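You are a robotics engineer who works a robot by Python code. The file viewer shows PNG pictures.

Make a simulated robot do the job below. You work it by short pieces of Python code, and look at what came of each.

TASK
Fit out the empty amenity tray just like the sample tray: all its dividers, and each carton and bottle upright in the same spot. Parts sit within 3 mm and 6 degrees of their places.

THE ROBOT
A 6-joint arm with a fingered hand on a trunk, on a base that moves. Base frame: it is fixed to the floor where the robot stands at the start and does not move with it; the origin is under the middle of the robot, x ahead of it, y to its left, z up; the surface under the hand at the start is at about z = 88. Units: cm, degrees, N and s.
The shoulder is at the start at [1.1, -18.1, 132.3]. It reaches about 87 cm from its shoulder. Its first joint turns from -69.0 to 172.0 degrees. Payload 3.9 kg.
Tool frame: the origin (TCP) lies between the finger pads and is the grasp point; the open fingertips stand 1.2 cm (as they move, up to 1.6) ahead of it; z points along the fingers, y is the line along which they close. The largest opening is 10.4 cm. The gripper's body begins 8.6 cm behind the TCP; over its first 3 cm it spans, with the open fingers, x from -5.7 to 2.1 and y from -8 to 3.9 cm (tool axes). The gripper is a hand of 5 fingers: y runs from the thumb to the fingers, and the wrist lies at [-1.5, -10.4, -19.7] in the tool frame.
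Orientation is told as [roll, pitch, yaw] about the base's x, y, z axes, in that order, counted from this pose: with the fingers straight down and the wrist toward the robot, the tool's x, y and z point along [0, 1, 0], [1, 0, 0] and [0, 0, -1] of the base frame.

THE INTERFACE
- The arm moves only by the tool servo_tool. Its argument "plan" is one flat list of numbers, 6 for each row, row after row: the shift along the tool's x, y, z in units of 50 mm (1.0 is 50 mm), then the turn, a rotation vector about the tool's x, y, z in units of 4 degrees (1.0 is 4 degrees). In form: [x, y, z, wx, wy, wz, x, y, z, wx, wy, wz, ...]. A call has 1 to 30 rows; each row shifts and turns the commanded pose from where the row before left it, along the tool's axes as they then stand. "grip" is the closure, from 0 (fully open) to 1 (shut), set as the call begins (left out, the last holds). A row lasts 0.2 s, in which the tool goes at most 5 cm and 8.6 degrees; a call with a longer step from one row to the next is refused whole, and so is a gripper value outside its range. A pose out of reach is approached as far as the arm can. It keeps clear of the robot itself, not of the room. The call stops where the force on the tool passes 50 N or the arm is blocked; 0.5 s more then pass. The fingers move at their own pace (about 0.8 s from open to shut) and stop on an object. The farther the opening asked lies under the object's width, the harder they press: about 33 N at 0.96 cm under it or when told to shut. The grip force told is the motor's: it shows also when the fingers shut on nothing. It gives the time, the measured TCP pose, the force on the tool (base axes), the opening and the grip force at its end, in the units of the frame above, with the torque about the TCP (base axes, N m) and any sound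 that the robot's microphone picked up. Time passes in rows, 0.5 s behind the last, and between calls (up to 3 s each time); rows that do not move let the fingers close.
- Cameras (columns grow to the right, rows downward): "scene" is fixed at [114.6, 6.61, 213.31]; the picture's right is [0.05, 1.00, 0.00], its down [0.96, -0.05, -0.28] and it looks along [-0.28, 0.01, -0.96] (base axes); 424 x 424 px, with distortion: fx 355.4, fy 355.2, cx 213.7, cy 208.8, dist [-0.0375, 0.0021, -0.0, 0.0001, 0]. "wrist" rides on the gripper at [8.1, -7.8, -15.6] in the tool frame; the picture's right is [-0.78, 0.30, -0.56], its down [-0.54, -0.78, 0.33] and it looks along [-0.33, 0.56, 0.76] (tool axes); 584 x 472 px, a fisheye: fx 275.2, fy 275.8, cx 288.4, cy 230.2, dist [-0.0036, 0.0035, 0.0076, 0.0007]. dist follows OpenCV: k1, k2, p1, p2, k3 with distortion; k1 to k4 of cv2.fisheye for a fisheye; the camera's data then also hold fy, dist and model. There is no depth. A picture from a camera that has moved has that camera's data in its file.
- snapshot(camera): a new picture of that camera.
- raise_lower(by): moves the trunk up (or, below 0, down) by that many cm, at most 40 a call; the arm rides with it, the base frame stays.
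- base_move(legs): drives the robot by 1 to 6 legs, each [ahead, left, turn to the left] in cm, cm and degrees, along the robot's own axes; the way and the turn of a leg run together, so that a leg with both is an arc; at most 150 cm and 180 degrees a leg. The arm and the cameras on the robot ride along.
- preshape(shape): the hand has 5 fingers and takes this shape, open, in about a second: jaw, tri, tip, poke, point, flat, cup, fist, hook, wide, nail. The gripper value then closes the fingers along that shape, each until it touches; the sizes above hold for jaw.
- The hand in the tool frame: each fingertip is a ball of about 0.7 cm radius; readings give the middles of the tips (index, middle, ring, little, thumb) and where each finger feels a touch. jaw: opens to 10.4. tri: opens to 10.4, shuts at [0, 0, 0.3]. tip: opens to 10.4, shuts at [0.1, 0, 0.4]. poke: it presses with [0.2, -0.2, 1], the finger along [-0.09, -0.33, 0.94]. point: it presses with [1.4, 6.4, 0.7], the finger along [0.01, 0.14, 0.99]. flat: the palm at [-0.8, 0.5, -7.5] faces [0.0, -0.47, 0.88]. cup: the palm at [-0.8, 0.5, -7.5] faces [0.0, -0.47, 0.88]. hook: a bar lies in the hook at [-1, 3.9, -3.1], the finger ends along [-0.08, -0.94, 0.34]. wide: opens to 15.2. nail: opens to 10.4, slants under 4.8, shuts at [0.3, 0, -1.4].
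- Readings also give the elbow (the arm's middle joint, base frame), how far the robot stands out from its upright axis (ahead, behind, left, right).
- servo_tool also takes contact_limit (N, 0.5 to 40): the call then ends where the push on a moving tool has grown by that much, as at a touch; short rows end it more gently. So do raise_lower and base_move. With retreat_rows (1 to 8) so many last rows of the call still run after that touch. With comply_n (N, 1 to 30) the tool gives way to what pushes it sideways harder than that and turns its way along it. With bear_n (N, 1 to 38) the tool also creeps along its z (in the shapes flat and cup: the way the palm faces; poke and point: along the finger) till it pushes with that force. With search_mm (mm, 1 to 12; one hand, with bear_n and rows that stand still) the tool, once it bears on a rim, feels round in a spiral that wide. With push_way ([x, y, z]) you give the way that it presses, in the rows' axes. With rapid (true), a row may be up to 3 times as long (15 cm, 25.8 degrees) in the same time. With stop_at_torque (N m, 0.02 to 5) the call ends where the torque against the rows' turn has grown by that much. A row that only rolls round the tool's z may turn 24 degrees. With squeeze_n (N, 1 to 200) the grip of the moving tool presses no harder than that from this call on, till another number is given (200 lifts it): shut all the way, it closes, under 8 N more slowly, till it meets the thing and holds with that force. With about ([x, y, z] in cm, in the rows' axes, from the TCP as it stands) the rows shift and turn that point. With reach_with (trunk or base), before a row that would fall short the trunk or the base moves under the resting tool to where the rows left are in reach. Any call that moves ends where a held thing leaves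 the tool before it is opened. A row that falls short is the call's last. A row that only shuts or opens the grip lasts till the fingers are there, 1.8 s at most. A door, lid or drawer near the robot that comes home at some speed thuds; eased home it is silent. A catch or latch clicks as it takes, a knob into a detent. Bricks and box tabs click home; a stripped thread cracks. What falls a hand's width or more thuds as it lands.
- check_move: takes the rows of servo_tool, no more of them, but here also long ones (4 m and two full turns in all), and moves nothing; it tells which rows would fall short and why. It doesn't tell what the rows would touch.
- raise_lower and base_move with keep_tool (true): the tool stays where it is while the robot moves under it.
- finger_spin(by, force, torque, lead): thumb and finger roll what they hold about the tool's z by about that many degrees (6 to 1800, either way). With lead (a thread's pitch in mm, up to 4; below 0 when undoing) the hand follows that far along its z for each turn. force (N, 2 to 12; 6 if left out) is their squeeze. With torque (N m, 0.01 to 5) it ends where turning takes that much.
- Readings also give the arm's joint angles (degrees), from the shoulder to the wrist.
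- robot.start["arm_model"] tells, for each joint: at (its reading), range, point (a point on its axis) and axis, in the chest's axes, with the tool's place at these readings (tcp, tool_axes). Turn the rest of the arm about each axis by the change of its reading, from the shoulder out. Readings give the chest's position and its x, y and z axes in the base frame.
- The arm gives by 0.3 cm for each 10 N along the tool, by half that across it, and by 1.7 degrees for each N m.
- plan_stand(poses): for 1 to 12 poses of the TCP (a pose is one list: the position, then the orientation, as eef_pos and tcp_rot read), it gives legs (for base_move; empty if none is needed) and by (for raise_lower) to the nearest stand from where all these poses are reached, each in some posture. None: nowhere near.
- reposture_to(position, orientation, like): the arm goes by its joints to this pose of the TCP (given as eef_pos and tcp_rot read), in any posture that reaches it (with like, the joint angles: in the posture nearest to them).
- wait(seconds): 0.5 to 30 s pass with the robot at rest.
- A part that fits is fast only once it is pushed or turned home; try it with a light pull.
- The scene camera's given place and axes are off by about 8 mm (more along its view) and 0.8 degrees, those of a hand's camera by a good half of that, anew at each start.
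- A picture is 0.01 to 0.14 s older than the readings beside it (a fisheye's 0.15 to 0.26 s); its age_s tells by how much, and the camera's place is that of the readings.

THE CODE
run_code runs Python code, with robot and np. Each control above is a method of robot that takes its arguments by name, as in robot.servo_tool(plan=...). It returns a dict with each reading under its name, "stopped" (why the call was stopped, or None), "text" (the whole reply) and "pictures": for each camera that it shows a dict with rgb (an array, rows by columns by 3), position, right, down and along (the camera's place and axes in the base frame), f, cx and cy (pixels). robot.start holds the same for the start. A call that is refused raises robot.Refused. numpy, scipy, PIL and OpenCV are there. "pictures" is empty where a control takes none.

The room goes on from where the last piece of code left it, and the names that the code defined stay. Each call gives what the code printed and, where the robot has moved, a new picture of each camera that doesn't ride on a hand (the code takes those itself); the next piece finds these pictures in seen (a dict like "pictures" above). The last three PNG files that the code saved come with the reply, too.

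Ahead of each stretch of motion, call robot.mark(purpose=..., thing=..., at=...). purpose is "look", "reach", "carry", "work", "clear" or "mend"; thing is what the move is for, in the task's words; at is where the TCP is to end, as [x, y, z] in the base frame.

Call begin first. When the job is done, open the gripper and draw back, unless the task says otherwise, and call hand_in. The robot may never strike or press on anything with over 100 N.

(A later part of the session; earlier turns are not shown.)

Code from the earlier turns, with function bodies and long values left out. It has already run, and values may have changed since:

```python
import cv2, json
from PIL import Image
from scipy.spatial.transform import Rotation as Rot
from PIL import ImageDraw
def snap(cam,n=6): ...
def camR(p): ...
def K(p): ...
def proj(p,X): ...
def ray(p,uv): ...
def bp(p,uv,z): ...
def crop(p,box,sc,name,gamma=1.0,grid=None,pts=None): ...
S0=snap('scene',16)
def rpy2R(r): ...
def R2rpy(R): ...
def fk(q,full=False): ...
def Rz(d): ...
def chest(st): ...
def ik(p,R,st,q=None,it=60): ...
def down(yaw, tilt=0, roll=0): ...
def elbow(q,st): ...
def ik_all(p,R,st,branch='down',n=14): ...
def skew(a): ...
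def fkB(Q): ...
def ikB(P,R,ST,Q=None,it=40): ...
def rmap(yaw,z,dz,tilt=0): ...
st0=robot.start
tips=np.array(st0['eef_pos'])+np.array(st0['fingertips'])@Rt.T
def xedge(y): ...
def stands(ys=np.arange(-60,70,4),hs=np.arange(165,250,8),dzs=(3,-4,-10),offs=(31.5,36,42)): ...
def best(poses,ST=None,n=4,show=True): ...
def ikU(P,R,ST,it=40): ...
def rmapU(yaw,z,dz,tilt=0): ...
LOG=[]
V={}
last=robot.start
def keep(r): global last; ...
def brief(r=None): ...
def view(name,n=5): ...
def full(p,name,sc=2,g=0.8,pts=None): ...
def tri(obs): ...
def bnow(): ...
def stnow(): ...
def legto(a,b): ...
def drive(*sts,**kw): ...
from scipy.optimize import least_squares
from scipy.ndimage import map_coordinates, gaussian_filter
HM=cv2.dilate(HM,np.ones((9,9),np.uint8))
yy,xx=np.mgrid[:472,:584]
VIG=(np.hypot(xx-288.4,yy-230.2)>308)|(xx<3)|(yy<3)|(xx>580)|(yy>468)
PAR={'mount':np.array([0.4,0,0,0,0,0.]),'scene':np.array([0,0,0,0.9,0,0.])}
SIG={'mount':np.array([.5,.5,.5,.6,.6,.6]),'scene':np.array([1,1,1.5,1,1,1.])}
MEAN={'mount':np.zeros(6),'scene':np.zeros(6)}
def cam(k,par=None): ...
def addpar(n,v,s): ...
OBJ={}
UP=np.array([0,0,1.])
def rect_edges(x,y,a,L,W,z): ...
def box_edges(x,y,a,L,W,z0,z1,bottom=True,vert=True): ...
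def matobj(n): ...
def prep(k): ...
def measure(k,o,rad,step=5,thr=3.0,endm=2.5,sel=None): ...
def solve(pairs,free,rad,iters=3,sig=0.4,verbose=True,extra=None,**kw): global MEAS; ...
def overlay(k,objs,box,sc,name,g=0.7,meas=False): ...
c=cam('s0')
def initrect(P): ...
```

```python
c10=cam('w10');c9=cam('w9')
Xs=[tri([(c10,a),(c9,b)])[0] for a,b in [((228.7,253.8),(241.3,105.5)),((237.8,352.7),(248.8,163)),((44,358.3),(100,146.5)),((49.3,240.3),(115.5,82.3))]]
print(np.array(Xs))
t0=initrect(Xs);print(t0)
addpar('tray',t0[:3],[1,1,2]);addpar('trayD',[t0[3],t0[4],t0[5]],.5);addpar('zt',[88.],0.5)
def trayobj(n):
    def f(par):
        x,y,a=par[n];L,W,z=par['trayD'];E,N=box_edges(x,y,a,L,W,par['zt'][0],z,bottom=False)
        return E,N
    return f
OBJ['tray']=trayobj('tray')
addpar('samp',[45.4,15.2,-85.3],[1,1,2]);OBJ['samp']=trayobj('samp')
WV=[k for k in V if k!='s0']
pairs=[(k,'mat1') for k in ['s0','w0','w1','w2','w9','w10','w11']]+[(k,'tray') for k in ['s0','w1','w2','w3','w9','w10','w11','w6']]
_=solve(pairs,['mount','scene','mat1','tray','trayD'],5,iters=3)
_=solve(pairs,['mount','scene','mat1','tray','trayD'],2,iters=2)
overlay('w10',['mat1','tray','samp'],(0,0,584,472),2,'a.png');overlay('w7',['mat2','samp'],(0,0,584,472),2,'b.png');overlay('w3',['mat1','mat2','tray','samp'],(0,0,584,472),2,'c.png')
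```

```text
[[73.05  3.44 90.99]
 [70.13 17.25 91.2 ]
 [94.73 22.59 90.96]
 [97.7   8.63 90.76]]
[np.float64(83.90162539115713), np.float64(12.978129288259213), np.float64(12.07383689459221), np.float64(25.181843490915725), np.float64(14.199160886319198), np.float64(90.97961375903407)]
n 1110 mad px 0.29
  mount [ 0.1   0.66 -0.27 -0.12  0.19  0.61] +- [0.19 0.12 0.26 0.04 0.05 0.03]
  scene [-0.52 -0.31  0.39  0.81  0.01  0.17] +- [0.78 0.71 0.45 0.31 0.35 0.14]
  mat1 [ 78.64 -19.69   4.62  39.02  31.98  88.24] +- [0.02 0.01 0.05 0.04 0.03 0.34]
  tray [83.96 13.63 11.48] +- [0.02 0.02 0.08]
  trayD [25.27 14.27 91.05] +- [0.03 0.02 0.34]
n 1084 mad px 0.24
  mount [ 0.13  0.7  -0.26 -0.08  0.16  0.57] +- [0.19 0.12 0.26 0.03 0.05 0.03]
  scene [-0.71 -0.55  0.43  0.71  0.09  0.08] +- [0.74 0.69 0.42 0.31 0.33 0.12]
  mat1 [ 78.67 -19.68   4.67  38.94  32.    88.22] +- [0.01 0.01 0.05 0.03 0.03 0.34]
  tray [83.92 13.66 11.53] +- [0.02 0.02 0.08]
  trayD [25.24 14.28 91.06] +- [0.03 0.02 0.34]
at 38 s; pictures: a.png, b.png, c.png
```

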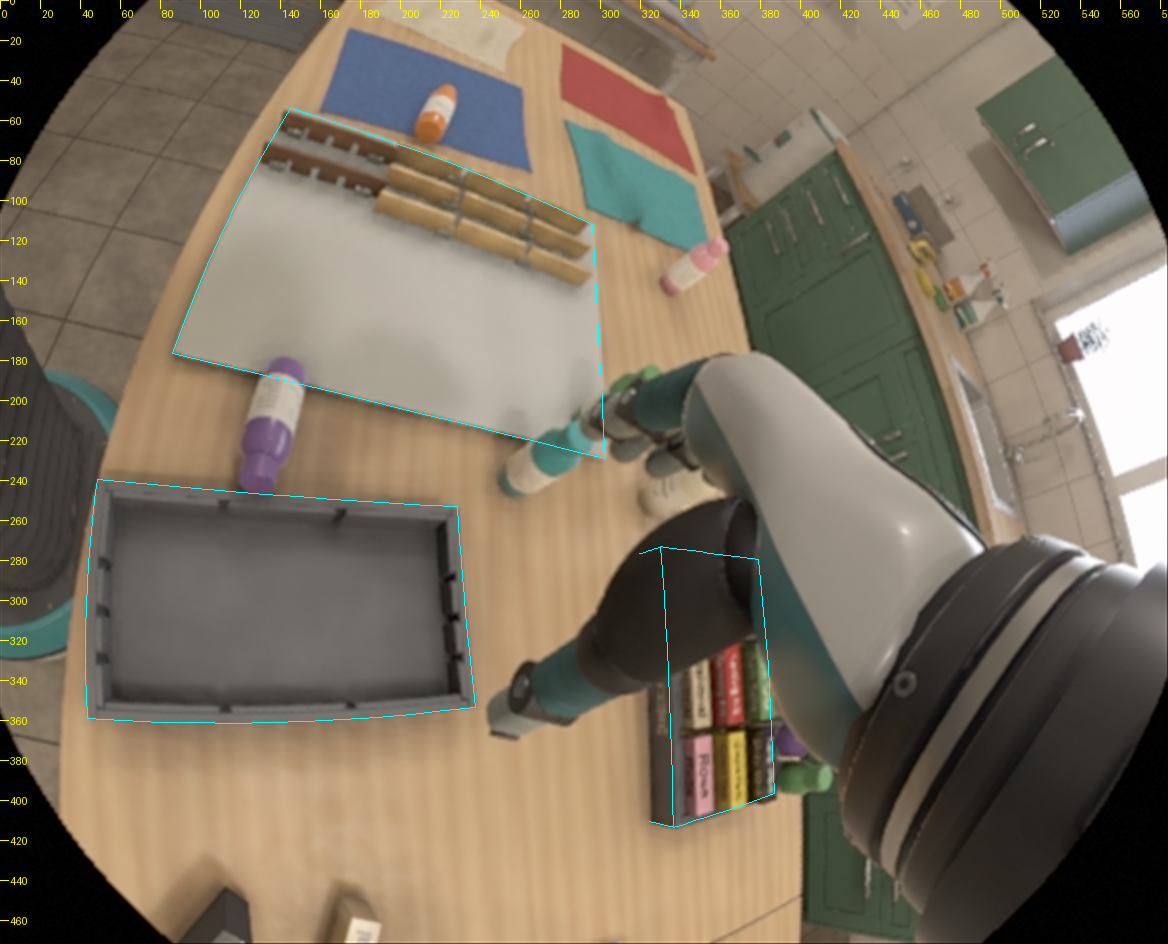

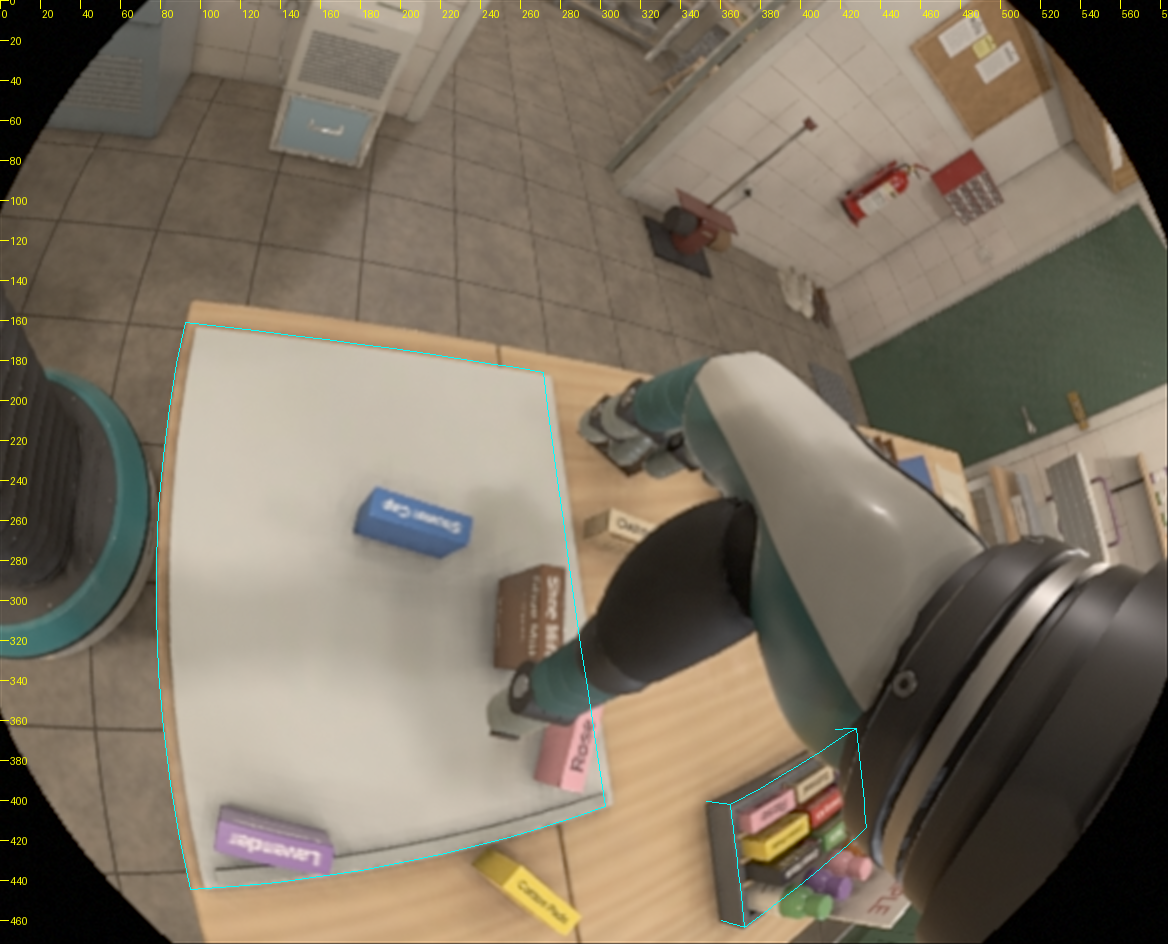

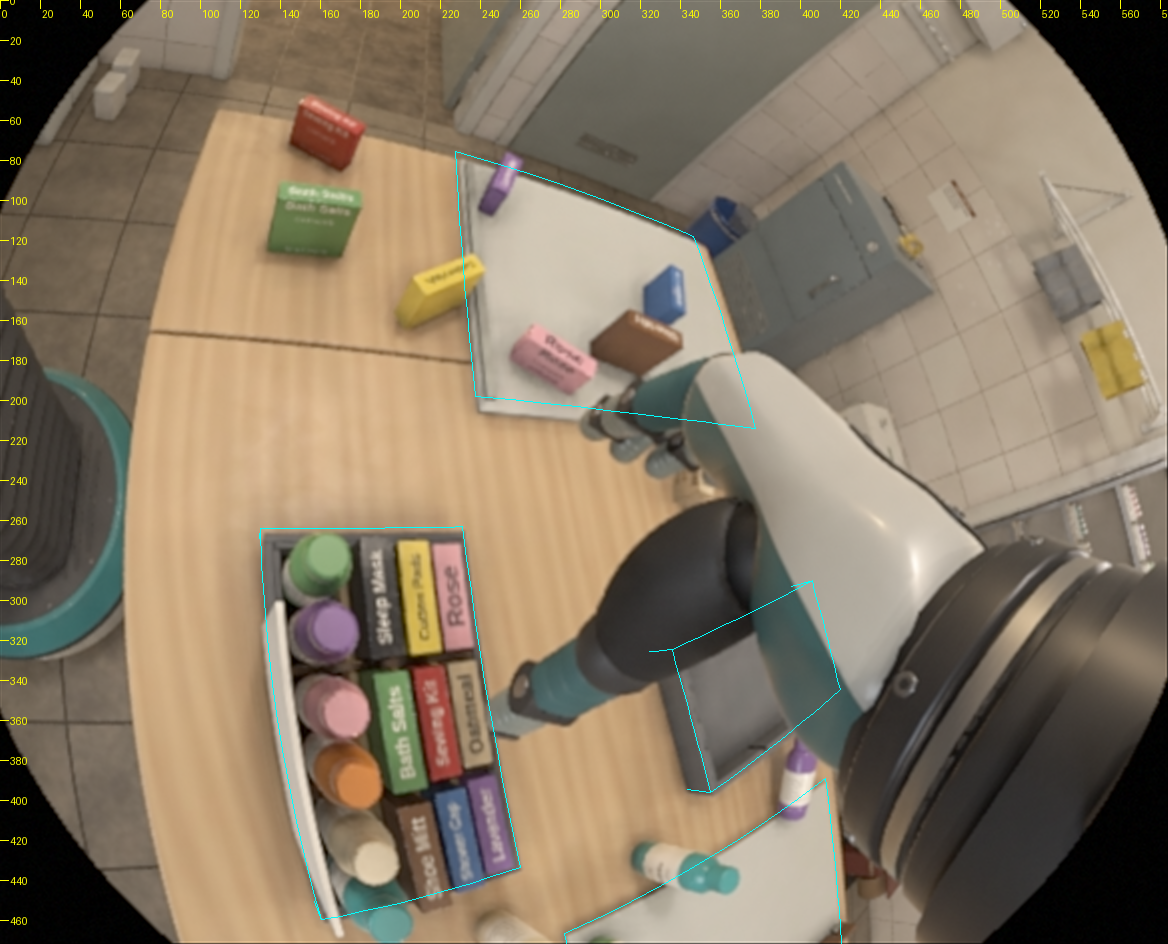

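```python
PAR['mat2'][:]=[72.3,57.2,4.67,38.94,32,88.22]
pairs2=[(k,'mat2') for k in ['s0','w2','w3','w4','w5','w6','w7','w8','w9']]+[(k,'samp') for k in ['s0','w1','w2','w3','w4','w5','w7','w8','w9','w10','w11']]
_=solve(pairs2,['mat2','samp'],3,iters=2)
for k in WV: addpar('v_'+k,np.zeros(6),[.05,.05,.05,.1,.1,.1])
SIG['v_w0'][:]=[.5,.5,.5,.5,.5,.5]
res=solve(pairs+pairs2,['mount','scene','mat1','mat2','tray','trayD','samp']+['v_'+k for k in WV],1.5,iters=2,verbose=2)
p=V['w11'];tp=p['tcp']+p['tips']@p['R'].T
c=cam('w11');print(proj(c,tp),proj(p,tp))
crop(p,(225,180,385,385),5,'b.png',0.8,10,proj(c,tp))
```

```text
n 1352 mad px 0.48
  mat2 [72.34 57.29  4.66 39.05 31.99 88.24] +- [0.01 0.01 0.04 0.02 0.02 0.02]
  samp [ 45.31  15.19 -84.92] +- [0.01 0.02 0.08]
n 2333 mad px 0.16
  mount [ 0.    0.49 -0.21 -0.2   0.21  0.36] +- [0.19 0.12 0.26 0.04 0.05 0.04]
  scene [ 0.24  0.14  0.96  0.97 -0.39  0.15] +- [0.32 0.47 0.35 0.2  0.13 0.06]
  mat1 [ 78.72 -19.75   4.67  38.98  32.01  88.16] +- [0.04 0.04 0.06 0.04 0.04 0.34]
  mat2 [72.36 57.26  4.75 39.17 32.15 88.15] +- [0.03 0.03 0.06 0.04 0.03 0.34]
  tray [83.96 13.57 11.62] +- [0.03 0.03 0.09]
  trayD [25.19 14.22 91.03] +- [0.03 0.02 0.33]
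  samp [ 45.3   15.15 -85.1 ] +- [0.03 0.03 0.08]
  v_w0 [ 0.28 -0.17  0.14 -0.09  0.17  0.04] +- [0.07 0.14 0.11 0.2  0.11 0.12]
  v_w1 [ 0.03 -0.08 -0.07 -0.19  0.04 -0.05] +- [0.04 0.04 0.04 0.07 0.07 0.05]
  v_w2 [ 0.01 -0.04 -0.02 -0.12 -0.01  0.07] +- [0.03 0.04 0.03 0.05 0.06 0.05]
  v_w3 [-0.04  0.09 -0.03  0.03  0.12  0.05] +- [0.04 0.04 0.03 0.06 0.07 0.06]
  v_w4 [ 0.02  0.06 -0.04  0.04 -0.01  0.13] +- [0.04 0.04 0.04 0.07 0.09 0.07]
  v_w5 [ 0.02 -0.01  0.01  0.02 -0.07 -0.09] +- [0.05 0.05 0.05 0.07 0.06 0.07]
  v_w6 [-0.02 -0.    0.05 -0.15 -0.   -0.03] +- [0.04 0.04 0.04 0.07 0.06 0.06]
  v_w7 [-0.05  0.01  0.04 -0.03  0.11  0.04] +- [0.04 0.04 0.03 0.07 0.07 0.05]
  v_w8 [ 0.03 -0.1   0.03 -0.14  0.    0.01] +- [0.04 0.04 0.04 0.06 0.07 0.06]
  v_w9 [ 0.    0.06  0.07 -0.13 -0.06 -0.1 ] +- [0.04 0.03 0.03 0.06 0.07 0.05]
  v_w10 [-0.    0.01 -0.1  -0.01 -0.01  0.04] +- [0.04 0.03 0.03 0.06 0.07 0.05]
  v_w11 [-0.    0.01  0.05 -0.03  0.01 -0.07] +- [0.04 0.04 0.03 0.07 0.07 0.05]
[[300.44 207.5 ]
 [315.4  218.43]
 [332.82 227.41]
 [361.08 231.23]
 [258.07 351.98]] [[302.24 214.29]
 [317.27 225.29]
 [334.77 234.38]
 [363.32 238.64]
 [258.43 361.21]]
at 38 s; pictures: b.png
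```

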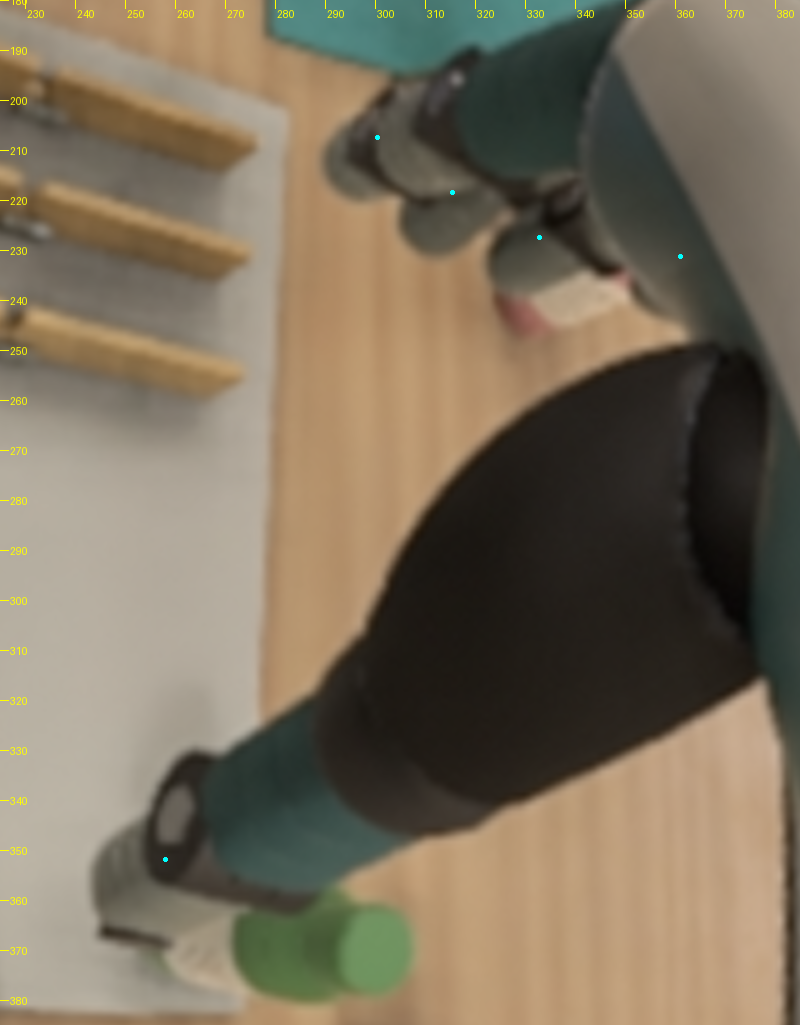

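```python
for k in WV:
    p=V[k];print(k,(p['R'].T@(p['position']-p['tcp'])).round(2),np.degrees(Rot.from_matrix((p['R'].T@camR(p))@(V['w1']['R'].T@camR(V['w1'])).T).as_rotvec()).round(2))
for r in [st0]+LOG:
    fp,fR=fk(np.array(r['joint angles']));cR=np.array(r['chest axes']).T
    print((cR@fp+r['chest position']-r['eef_pos']).round(2),np.degrees(Rot.from_matrix(cR@fR@rpy2R(r['tcp_rot']).T).as_rotvec()).round(2))
a=[robot.snapshot(camera='wrist')['pictures']['wrist'] for i in range(3)]
for p in a: print(p['position'],p['along'].round(4).tolist())
```

```text
w0 [  8.22  -7.92 -15.36] [0.12 0.14 0.18]
w1 [  8.18  -7.73 -15.54] [0. 0. 0.]
w2 [  8.19  -7.7  -15.69] [-0.01  0.25  0.02]
w3 [  8.06  -7.62 -15.67] [0.01 0.15 0.15]
w4 [  8.17  -7.63 -15.6 ] [0.05 0.33 0.04]
w5 [  8.02  -7.94 -15.47] [-0.12  0.23  0.12]
w6 [  8.16  -7.9  -15.54] [-0.08  0.42 -0.08]
w7 [  8.05  -7.88 -15.52] [-0.05  0.27  0.02]
w8 [  8.08  -7.73 -15.49] [ 0.02  0.22 -0.21]
w9 [  8.08  -7.75 -15.45] [ 0.16  0.15 -0.12]
w10 [  8.17  -7.78 -15.64] [0.   0.14 0.01]
w11 [  8.1   -7.77 -15.38] [-0.01  0.21  0.01]
[-0.08  0.39  0.09] [-0.22  0.03 -0.1 ]
[0.06 0.56 0.25] [-0.17  0.08 -0.07]
[-0.01  0.37  0.43] [-0.2  -0.21  0.  ]
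[-0.05  0.26  0.29] [-0.22  0.02 -0.08]
[0.14 0.39 0.13] [-0.21  0.03 -0.21]
[0.02 0.57 0.27] [-0.01  0.07 -0.05]
[0.3  0.01 0.22] [ 0.    0.02 -0.07]
[0.39 0.1  0.05] [ 0.07  0.   -0.05]
[ 0.37 -0.    0.19] [0.06 0.09 0.  ]
[ 0.19 -0.48  0.31] [0.2  0.03 0.1 ]
[ 0.08 -0.34  0.19] [0.22 0.05 0.  ]
[ 0.19 -0.29  0.26] [0.21 0.01 0.08]
[ 0.13 -0.38  0.23] [ 0.11  0.07 -0.06]
[ 81.52  -9.36 126.52] [-0.4488, -0.463, -0.7643]
[ 81.52  -9.36 126.52] [-0.4488, -0.463, -0.7643]
[ 81.52  -9.36 126.52] [-0.4488, -0.463, -0.7643]
at 38 s; pictures: none, as the robot has not moved
```

```python
M0p=np.mean([V[k]['R'].T@(V[k]['position']-V[k]['tcp']) for k in WV],0)
M0R=Rot.from_matrix([V[k]['R'].T@camR(V[k]) for k in WV]).mean().as_matrix();print(M0p,M0R)
def fuse(p):
    if 'fused' in p: return
    Rc=camR(p)@M0R.T;R=Rot.from_matrix([Rc,p['R']]).mean().as_matrix()
    t=(p['tcp']+p['position']-R@M0p)/2
    p['raw']=(p['position'].copy(),camR(p),p['tcp'].copy(),p['R'].copy())
    p['tcp']=t;p['R']=R;p['position']=t+R@M0p;p['right'],p['down'],p['along']=(R@M0R).T;p['fused']=1
import copy
bak={k:dict(V[k]) for k in WV}
for k in WV: fuse(V[k]);PAR['v_'+k][:]=0
res=solve(pairs+pairs2,['mount','scene','mat1','mat2','tray','trayD','samp']+['v_'+k for k in WV],1.5,iters=2,verbose=2)
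c11=cam('w11');c0=cam('w0');c10=cam('w10')
for a,b in [((273.5,254.5),(206.5,170.5)),((123.5,212),(258,88)),((275,230.5),(232,186)),((132,185),(275.5,100)),((276,208),(256,200.5)),((140.5,162),(292,112)),((48,175),(281,68.5)),((63.5,145),(300.5,82))]:
    print(tri([(c11,a),(c0,b)]))
```

```text
[  8.12  -7.78 -15.53] [[-0.78 -0.53 -0.33]
 [ 0.3  -0.78  0.56]
 [-0.56  0.33  0.76]]
n 2357 mad px 0.16
  mount [-0.06  0.46 -0.24 -0.18  0.28  0.31] +- [0.19 0.12 0.26 0.04 0.05 0.04]
  scene [ 0.29  0.14  0.94  0.96 -0.41  0.16] +- [0.32 0.48 0.35 0.21 0.13 0.06]
  mat1 [ 78.72 -19.77   4.7   39.01  32.03  88.14] +- [0.04 0.04 0.06 0.04 0.04 0.34]
  mat2 [72.39 57.27  4.76 39.18 32.18 88.14] +- [0.03 0.03 0.05 0.04 0.03 0.33]
  tray [83.97 13.57 11.64] +- [0.03 0.03 0.09]
  trayD [25.17 14.21 91.02] +- [0.03 0.02 0.33]
  samp [ 45.27  15.12 -85.11] +- [0.03 0.03 0.08]
  v_w0 [ 0.15 -0.24  0.04 -0.06  0.24 -0.04] +- [0.07 0.14 0.11 0.2  0.11 0.12]
  v_w1 [ 0.06 -0.1  -0.06 -0.23 -0.02 -0.07] +- [0.04 0.04 0.04 0.07 0.07 0.05]
  v_w2 [ 0.   -0.04  0.   -0.09 -0.    0.06] +- [0.03 0.04 0.03 0.05 0.06 0.05]
  v_w3 [-0.03  0.08 -0.   -0.02  0.04  0.1 ] +- [0.03 0.04 0.04 0.06 0.07 0.05]
  v_w4 [ 0.    0.06 -0.03  0.09  0.01  0.06] +- [0.04 0.04 0.04 0.07 0.08 0.07]
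  v_w5 [ 0.03 -0.02  0.02 -0.   -0.09 -0.11] +- [0.05 0.05 0.05 0.07 0.06 0.06]
  v_w6 [-0.01  0.04  0.07 -0.04 -0.06  0.01] +- [0.04 0.04 0.04 0.07 0.06 0.06]
  v_w7 [-0.06  0.01  0.04 -0.01  0.12  0.01] +- [0.04 0.04 0.03 0.07 0.07 0.05]
  v_w8 [ 0.04 -0.14  0.01 -0.13 -0.03  0.04] +- [0.04 0.04 0.04 0.06 0.07 0.06]
  v_w9 [-0.01  0.08  0.01 -0.05 -0.06 -0.09] +- [0.04 0.03 0.03 0.06 0.07 0.05]
  v_w10 [-0.01  0.01 -0.07 -0.01  0.02  0.05] +- [0.04 0.03 0.03 0.06 0.07 0.05]
  v_w11 [-0.01  0.01 -0.   -0.04  0.01 -0.07] +- [0.04 0.04 0.03 0.07 0.07 0.05]
(array([ 62.34, -25.2 ,  90.74]), [[0.0, 0.4], [0.5, 0.1]])
(array([ 85.82, -23.27,  90.95]), [[-0.0, 0.4], [0.3, 0.0]])
(array([ 62.66, -29.45,  90.67]), [[-0.0, 0.3], [0.3, 0.0]])
(array([ 86.25, -27.52,  90.86]), [[-0.0, 0.4], [0.3, 0.0]])
(array([ 63.06, -33.65,  90.59]), [[-0.0, 0.6], [0.7, 0.1]])
(array([ 86.62, -31.67,  90.73]), [[-0.0, 0.2], [0.2, 0.0]])
(array([ 98.39, -24.05,  90.95]), [[-0.0, 0.6], [0.3, 0.0]])
(array([ 98.96, -29.49,  90.85]), [[0.1, -0.8], [-0.5, -0.0]])
at 38 s; pictures: none, as the robot has not moved
```

```python
addpar('LD',[23.6,0.55,88.2,90.8],[.3,.15,.3,.3]);addpar('SD',[12.6,0.55,88.2,90.8],[.3,.15,.3,.3])
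def divobj(n,D):
    def f(par):
        x,y,a=par[n];L,T,z0,z1=par[D];return box_edges(x,y,a,L,T,z0,z1)
    return f
for n,v in dict(L1=[74.08,-24.23,4.7],L2=[74.45,-28.48,4.7],L3=[74.84,-32.66,4.7]).items(): addpar(n,v,[.5,.5,1]);OBJ[n]=divobj(n,'LD')
for n,v in dict(S1=[92.2,-24.55,4.7],S2=[92.7,-30.0,4.7]).items(): addpar(n,v,[.5,.5,1]);OBJ[n]=divobj(n,'SD')
pd_=[(k,o) for k in ['w0','w1','w2','w9','w10','w11'] for o in ['L1','L2','L3','S1','S2']]
_=solve(pd_,['L1','L2','L3','S1','S2','LD','SD'],1.5,iters=3,step=3,endm=1.2)
overlay('w11',['L1','L2','L3','S1','S2'],(40,130,290,270),6,'a.png')
overlay('w0',['L1','L2','L3','S1','S2'],(180,50,330,220),6,'b.png')
overlay('w2',['L1','L2','L3','S1','S2'],(270,370,430,472),8,'c.png')
```

```text
n 2131 mad px 0.28
  L1 [ 74.1  -24.25   4.62] +- [0.04 0.01 0.05]
  L2 [ 74.47 -28.45   4.68] +- [0.04 0.01 0.06]
  L3 [ 74.77 -32.64   4.76] +- [0.04 0.01 0.08]
  S1 [ 92.27 -24.78   4.75] +- [0.04 0.02 0.2 ]
  S2 [ 92.72 -30.27   4.81] +- [0.04 0.02 0.21]
  LD [23.73  0.56 88.22 90.89] +- [0.05 0.01 0.02 0.02]
  SD [12.73  0.43 88.15 90.62] +- [0.06 0.02 0.04 0.03]
at 38 s; pictures: a.png, b.png, c.png
```

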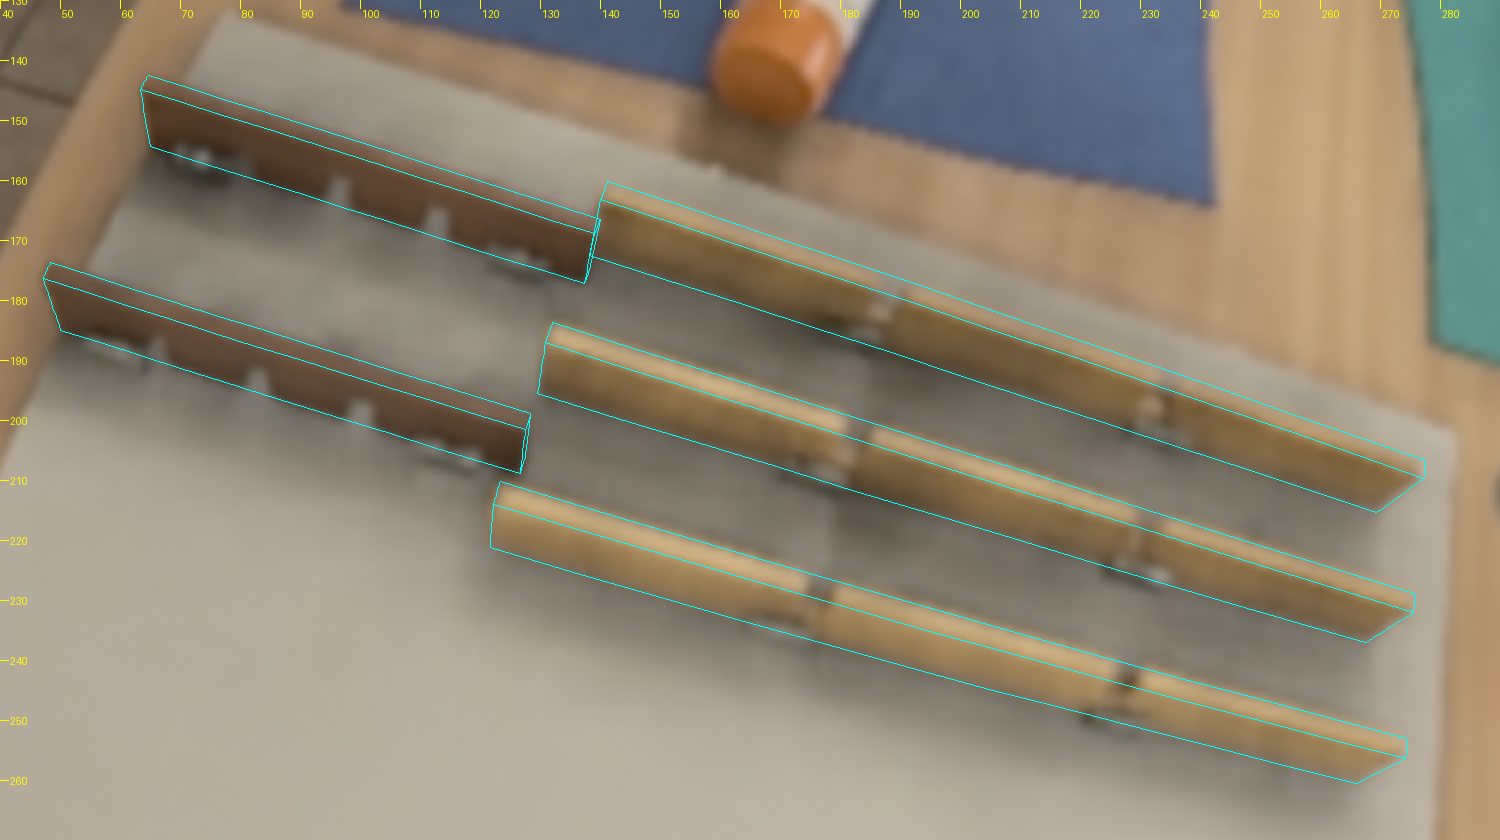

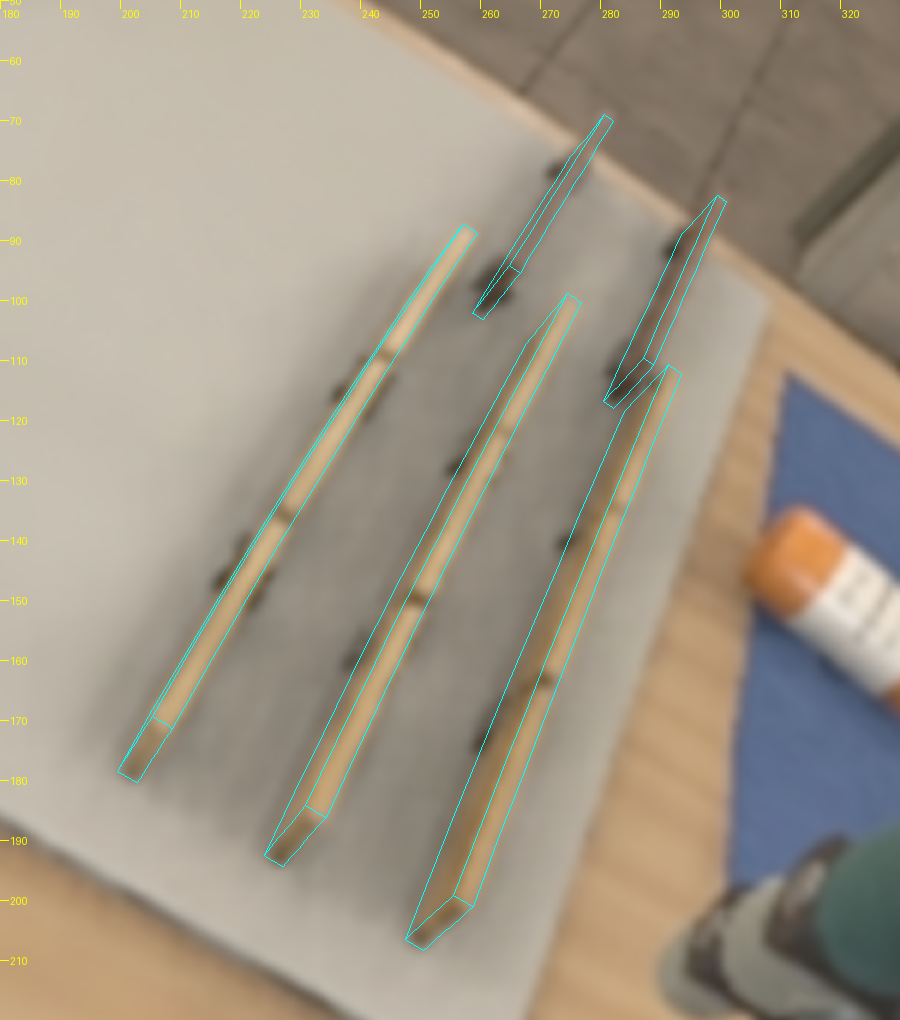

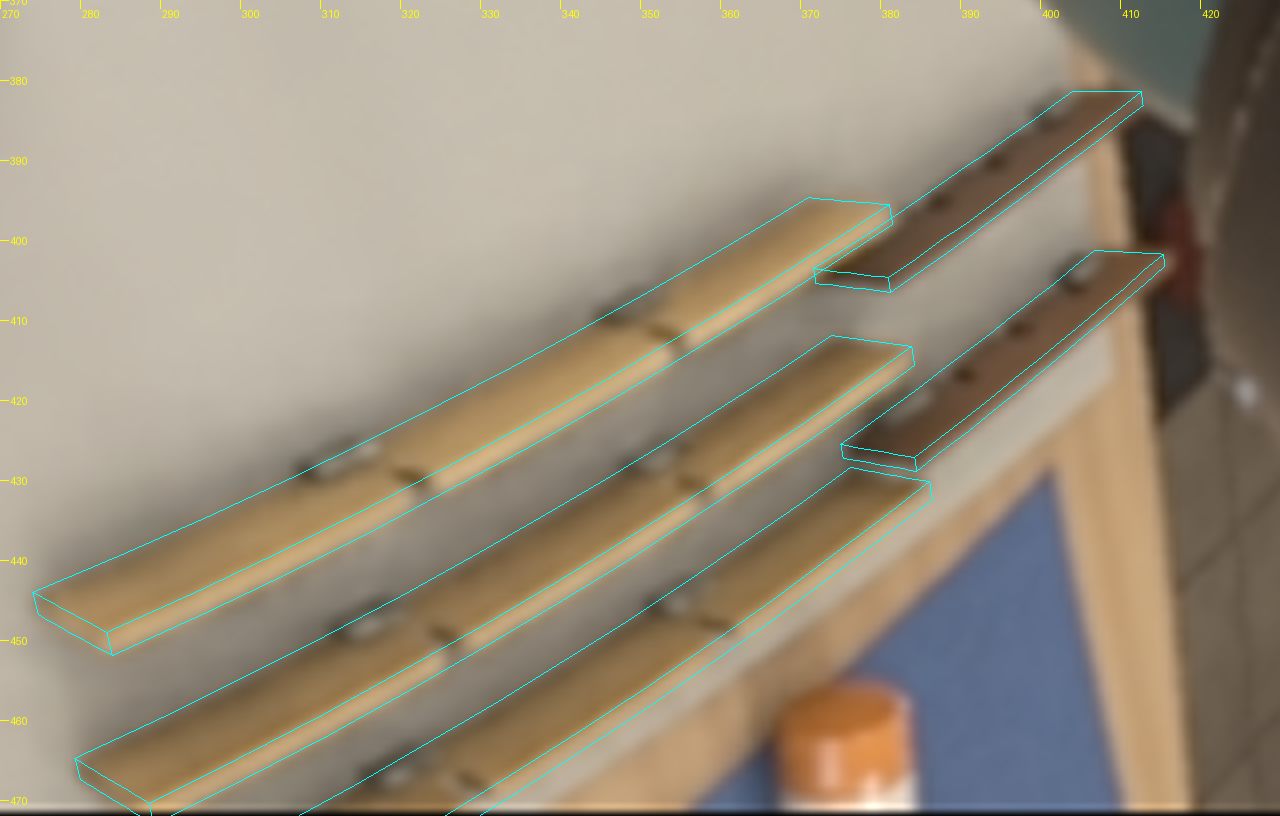

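```python
def rectify(k,pose,z,ext,sc=50,name=None,g=0.6,grid=1,ret=False):
    c=cam(k);u=np.arange(ext[0],ext[1],1/sc);v=np.arange(ext[3],ext[2],-1/sc);U,Vv=np.meshgrid(u,v)
    X=np.c_[U.ravel(),Vv.ravel(),np.zeros(U.size)]@Rz(pose[2]).T+[pose[0],pose[1],z]
    uv=proj(c,X).astype(np.float32);im=(255*(V[k]['rgb']/255.)**g).astype(np.float32)
    o=cv2.remap(im,uv[:,0].reshape(U.shape),uv[:,1].reshape(U.shape),cv2.INTER_CUBIC)
    if ret: return o,u,v
    I=Image.fromarray(np.clip(o,0,255).astype(np.uint8));D=ImageDraw.Draw(I)
    for a in np.arange(np.ceil(ext[0]),ext[1],grid): x=(a-ext[0])*sc;D.line([(x,0),(x,10)],fill='yellow');D.text((x+2,10),'%g'%a,fill='yellow')
    for a in np.arange(np.ceil(ext[2]),ext[3],grid): y=(ext[3]-a)*sc;D.line([(0,y),(10,y)],fill='yellow');D.text((12,y-5),'%g'%a,fill='yellow')
    if name: I.save(name)
    return I
rectify('w10',PAR['tray'],91.02,(-13.5,13.5,-8,8),55,'a.png',0.5)
rectify('w3',PAR['samp'],91.02,(-13.5,13.5,-8,8),55,'b.png',0.6)
o,u,v=rectify('w10',PAR['tray'],91.02,(-13.5,13.5,-8,8),50,ret=True,g=1);o=o.mean(2)
import matplotlib;matplotlib.use('Agg');import matplotlib.pyplot as plt
fig,ax=plt.subplots(4,1,figsize=(14,12))
for s in(1,-1):
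    ax[0].plot(v,o[:,np.abs(u-s*11.85)<0.12].mean(1));ax[1].plot(u,o[np.abs(v-s*6.35)<0.12].mean(0))
    ax[2].plot(s*u,o[np.abs(v+3.5)<1].mean(0));ax[3].plot(s*v,o[:,np.abs(u)<2].mean(1))
ax[2].set_xlim(10,13.5);ax[3].set_xlim(5,8)
for a in ax: a.grid(True,which='both');a.minorticks_on()
plt.tight_layout();plt.savefig('c.png');plt.close()
```

```text
Traceback (most recent call last):
  File "code26", line 16, in <module>
    import matplotlib;matplotlib.use('Agg');import matplotlib.pyplot as plt
    ^^^^^^^^^^^^^^^^^
ModuleNotFoundError: No module named 'matplotlib'
at 38 s; pictures: a.png, b.png
```

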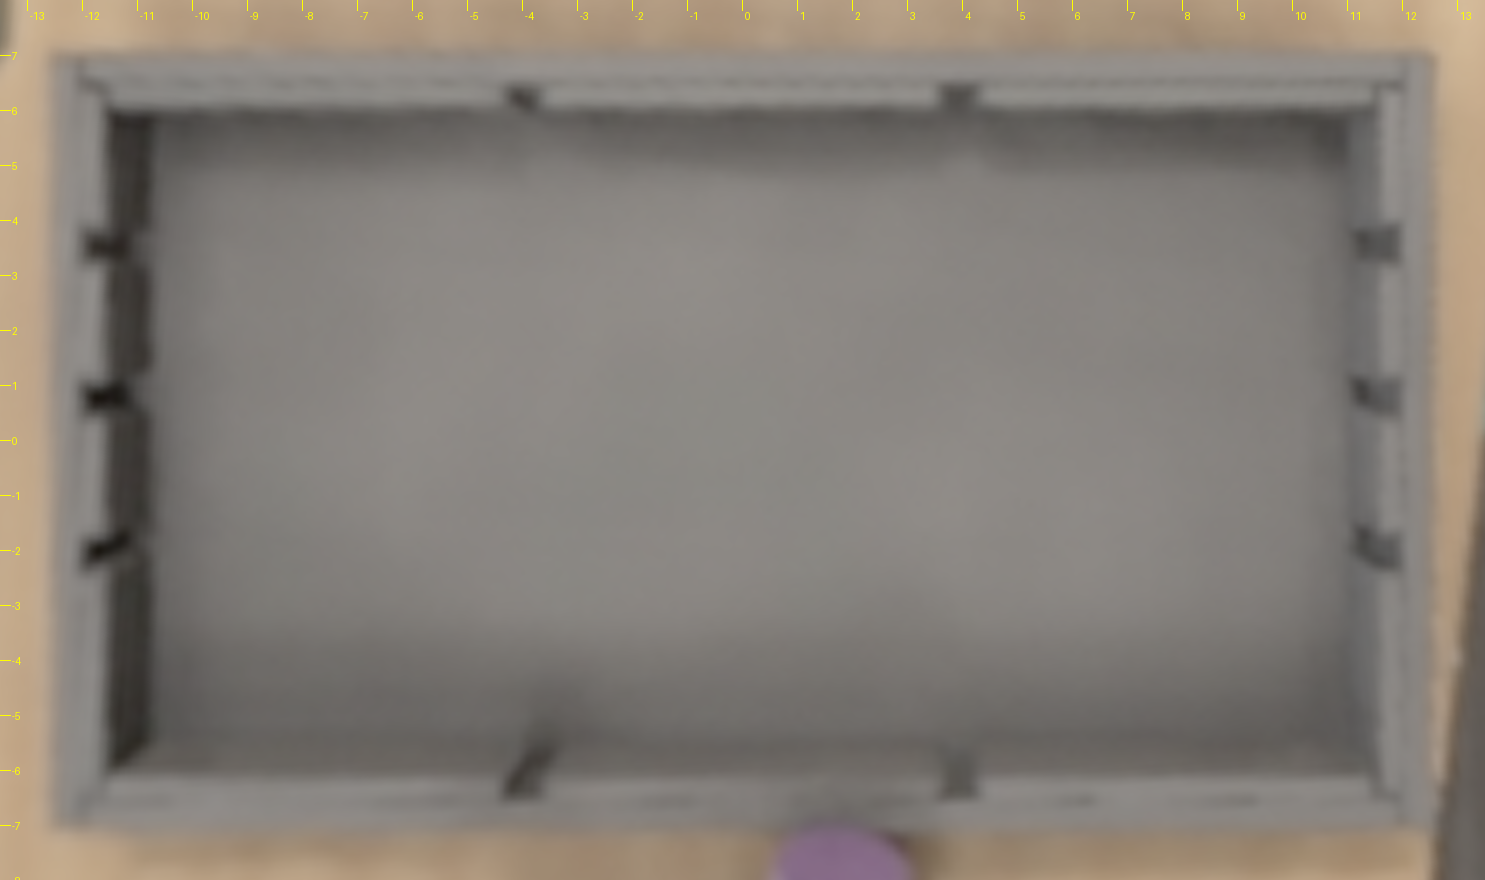

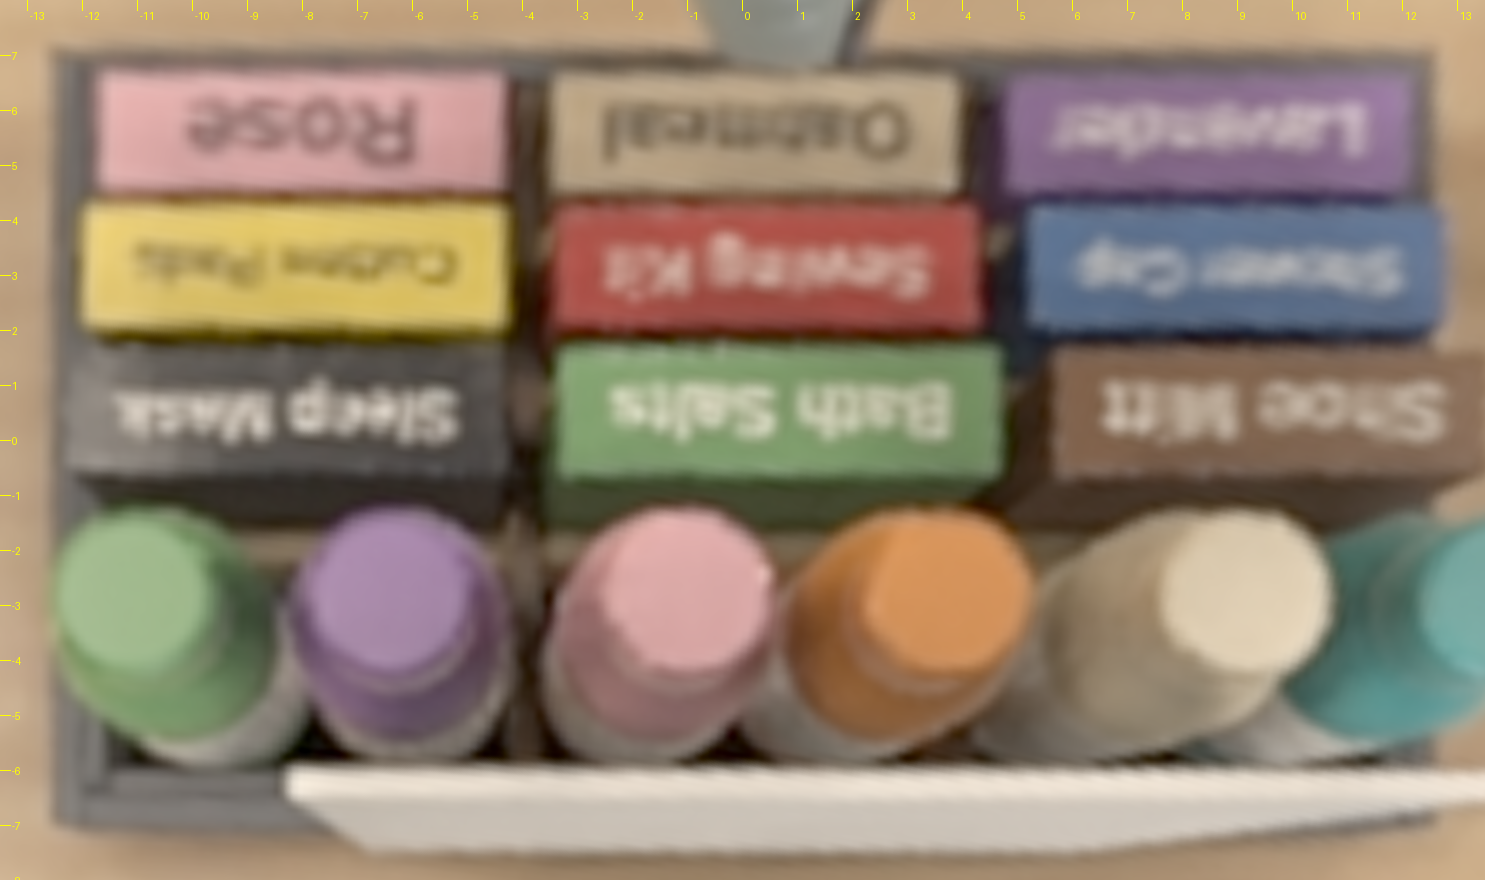

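```python
from scipy.spatial.transform import Slerp
CUR=None
def pose_now():
    if CUR is not None and CUR[0] is last: return CUR[1].copy(),CUR[2].copy()
    return np.array(last['eef_pos'],float),rpy2R(last['tcp_rot'])
def view(name,n=5,mask=None):
    global CUR
    p=snap('wrist',n);p['tcp']=np.array(last['eef_pos']);p['R']=rpy2R(last['tcp_rot']);p['tips']=np.array(last['fingertips']);p['q']=np.array(last['joint angles'])
    fuse(p);p['mask']=((HM>0) if mask is None else mask>0)|VIG;V[name]=p;addpar('v_'+name,np.zeros(6),[.05,.05,.05,.08,.08,.08]);CUR=(last,p['tcp'],p['R']);return p
def path(wps,v=3.5,w=6.5,rad=3.0,start=None,ease=2.0):
    p0,R_0=start or pose_now();P=[p0]+[np.array(a,float) for a,b in wps];Rs=[R_0]
    for a,b in wps: Rs.append(Rs[-1] if b is None else b)
    n=len(P)-1;sl=Slerp(np.arange(n+1),Rot.from_matrix(Rs));P=np.array(P)
    lin=lambda s:np.stack([np.interp(s,np.arange(n+1),P[:,i]) for i in range(3)],-1)
    s=np.linspace(0,n,80*n+1);X=lin(s);Ls=np.maximum(np.linalg.norm(np.diff(P,axis=0),axis=1),1e-6)
    for i in range(1,n):
        a=min(rad/Ls[i-1],0.5);b=min(rad/Ls[i],0.5);m=(s>i-a)&(s<i+b)
        t=np.where(s[m]<i,0.5*(s[m]-(i-a))/a,0.5+0.5*(s[m]-i)/b)[:,None]
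        X[m]=(1-t)**2*lin(i-a)+2*t*(1-t)*P[i]+t*t*lin(i+b)
    Rr=sl(s);d=np.maximum(np.linalg.norm(np.diff(X,axis=0),axis=1)/v,np.degrees((Rr[1:]*Rr[:-1].inv()).magnitude())/w)+1e-9
    c=np.r_[0,np.cumsum(d)];N=max(1,int(np.ceil(c[-1]+min(ease,2*c[-1]))))
    tt=(np.arange(N)+0.5);vel=np.minimum(1,np.minimum(tt,N-tt)/max(ease,1e-6));u=np.cumsum(vel)/vel.sum()*c[-1]
    si=np.clip(np.interp(u,c,s),0,n);Xo=np.stack([np.interp(si,s,X[:,i]) for i in range(3)],-1);Ro=sl(si).as_matrix()
    rows=[];p,R=p0,R_0
    for x,r in zip(Xo,Ro):
        rows.append(np.r_[R.T@(x-p)/5,np.degrees(Rot.from_matrix(R.T@r).as_rotvec())/4]);p,R=x,r
    return np.array(rows),Xo,Ro
def ikcheck(X,R,st=None,q=None):
    st=stnow() if st is None else st
    off=Rz(st[2])@np.array([0,0.4,0.25])
    Q,mg,el=ikB(X+off,R,st,np.array(last['joint angles']) if q is None else q,it=60);return Q,mg,el
def go(wps,v=3.5,w=6.5,rad=3.0,ease=2.0,tail=0,minm=1.5,**kw):
    rows,X,R=path(wps,v,w,rad,ease=ease);Q,mg,el=ikcheck(X,R)
    if mg.min()<minm: print('IK margin',mg.round(0),Q[np.argmin(mg)]);raise RuntimeError('path not safe')
    if tail: rows=np.r_[rows,np.zeros((tail,6))]
    for i in range(0,len(rows),30):
        r=keep(robot.servo_tool(plan=[float(x) for x in rows[i:i+30].ravel()],**kw))
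        if r['stopped']: break
    brief();print('   rows',len(rows),'margin %.0f'%mg.min(),'off',(np.array(r['eef_pos'])-X[-1]).round(2),np.degrees(Rot.from_matrix(rpy2R(r['tcp_rot'])@R[-1].T).as_rotvec()).round(2))
    return r
r=keep(robot.preshape(shape='tri'));print(r['text'])
x,y,a=PAR['L3'];Rg=down(a-90)
r=go([([x,y+0.5,100],Rg),([x,y,95],Rg)],grip=0.72);print(r['text'])
view('w12');full(V['w12'],'a.png')
```

```text
clock: 39.1
eef_pos: [71.94, -14.82, 111.06]
tcp_rot: [0.2, 0.2, -103.2]
contact_force: [0.3, -0.4, -1.1]
moment: [0.05, -0.01, -0.02]
finger_gap: 10.17
grasp_force: 0.0
shape: tri
fingertips: [[0.97, 5.82, 0.3], [-0.92, 5.91, 0.34], [-2.49, -0.79, -4.96], [-3.68, -0.95, -5.7], [-0.04, -6.06, 0.16]]
joint angles: [48.6, 14.0, 0.0, 82.0, 46.2, -108.3, -45.0]
elbow: [100.73, -3.43, 115.74]
trunk travel left (down, up): [-45.3, 0.4]
robot x, y, heading: [134.18, -20.64, -162.8]
stands out: [64.5, 31.7, 29.5, 38.5]
chest position: [136.74, -19.58, 135.0]
chest axes: [[-0.9568, -0.2907, -0.0018], [0.2907, -0.9568, 0.0026], [-0.0025, 0.002, 1.0]]
t 41.5 pos [74.61, -32.63, 94.91] rot [0.0, 0.1, -85.2] F [-0.2, 0.1, 0.3] M [0.01, -0.02, 0.0] gap 2.71 gf 0.0 q [50.6, -7.3, 0.0, 48.4, 30.3, -87.3, -71.1] base [134.18, -20.64, -162.8]  
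   rows 10 margin 7 off [-0.16  0.01 -0.09] [0.1  0.01 0.04]
clock: 41.5
eef_pos: [74.61, -32.63, 94.91]
tcp_rot: [0.0, 0.1, -85.2]
contact_force: [-0.2, 0.1, 0.3]
moment: [0.01, -0.02, 0.0]
finger_gap: 2.71
grasp_force: 0.0
shape: tri
fingertips: [[0.82, 2.16, 0.4], [-0.93, 2.21, 0.37], [-2.56, -0.68, -5.51], [-3.68, -0.79, -6.15], [0.01, -2.17, 0.32]]
joint angles: [50.6, -7.3, 0.0, 48.4, 30.3, -87.3, -71.1]
elbow: [103.33, -15.5, 116.57]
joints allow a turn about the tool's z of: [40.0, -10.0]
trunk travel left (down, up): [-45.3, 0.4]
robot x, y, heading: [134.18, -20.64, -162.8]
stands out: [67.0, 31.7, 29.5, 28.4]
chest position: [136.76, -19.66, 135.0]
chest axes: [[-0.9568, -0.2907, -0.0022], [0.2907, -0.9568, 0.0016], [-0.0025, 0.0009, 1.0]]
at 42 s; pictures: scene, a.png
```

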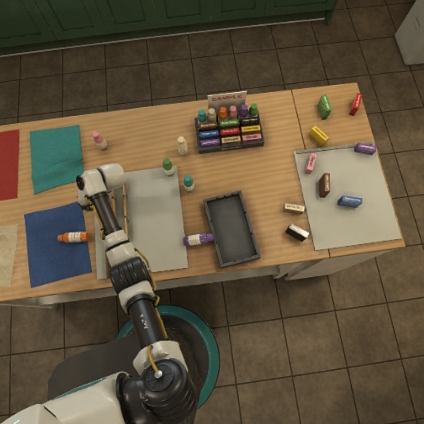

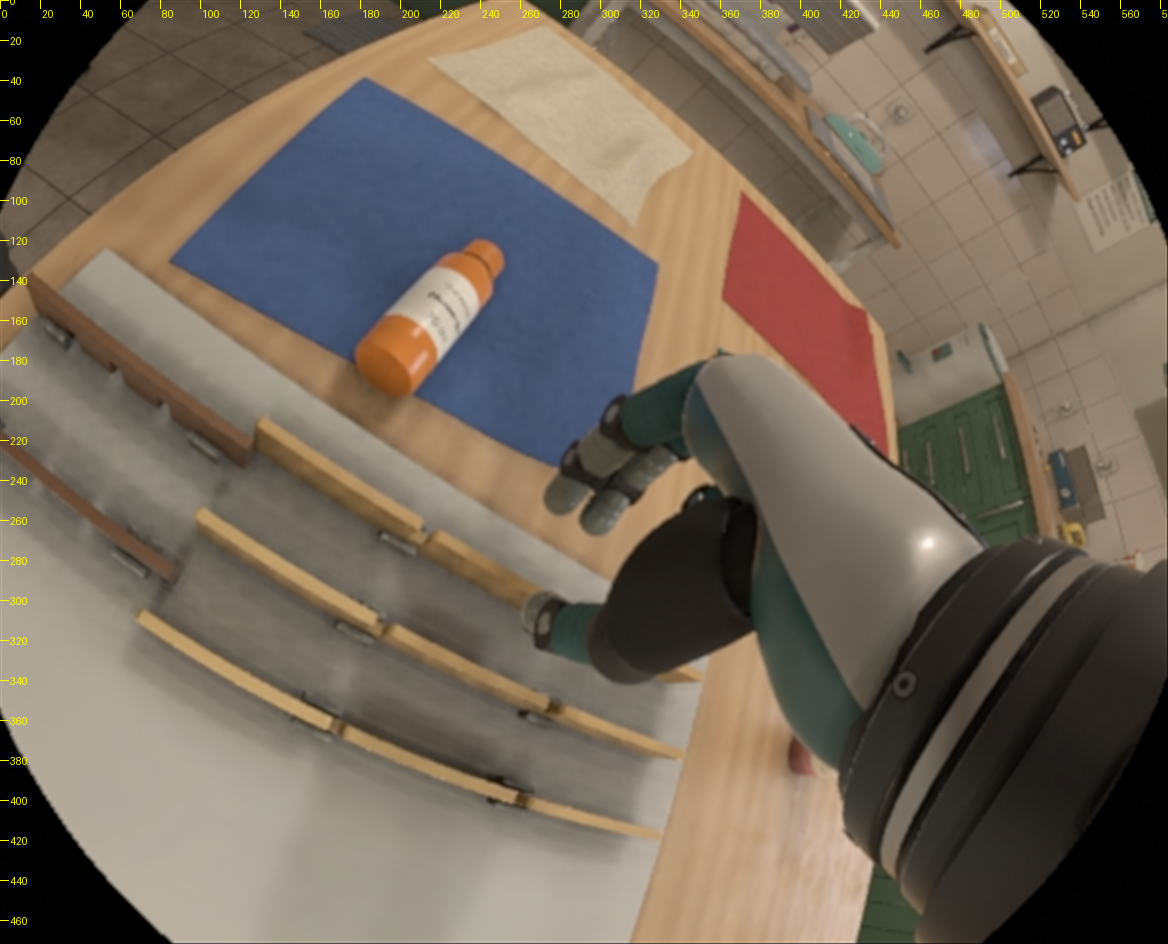

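```python
HT=np.zeros((472,584),np.uint8)
cv2.fillPoly(HT,[np.array([(270,250),(280,224),(303,197),(345,178),(380,174),(420,210),(495,272),(520,266),(584,283),(584,472),(455,472),(420,415),(418,385),(385,350),(377,317),(345,332),(318,343),(298,335),(268,327),(258,305),(266,285),(272,265)])],1)
HT=cv2.dilate(HT,np.ones((7,7),np.uint8));HM0=HM;HM=HT;V['w12']['mask']=(HT>0)|VIG
PAR['v_w12'][:]=0;SIG['v_w12'][:]=[.4,.4,.4,.3,.3,.3]
res=solve([('w12',o) for o in ['L1','L2','L3','S1','S2','mat1']],['v_w12'],2.5,iters=3,step=3,endm=1.2,verbose=2)
overlay('w12',['L1','L2','L3','S1','S2','mat1'],(0,110,380,440),4,'a.png')
p=V['w12'];tp=p['tcp']+p['tips']@p['R'].T
def tipcam(k,par=None):
    p=V[k];par=dict(par or PAR);par.pop('v_'+k,None);return proj(cam(k,par),p['tcp']+p['tips']@p['R'].T)
print(tipcam('w12'))
crop(p,(250,215,340,335),10,'b.png',0.7,10,tipcam('w12'))
```

```text
n 965 mad px 0.70
  v_w12 [-0.01  0.07  0.44 -0.15 -0.33 -0.02] +- [0.03 0.01 0.01 0.1  0.08 0.03]
[[284.57 243.4 ]
 [302.94 254.51]
 [370.94 281.67]
 [390.38 289.04]
 [275.68 300.82]]
at 42 s; pictures: a.png, b.png
```

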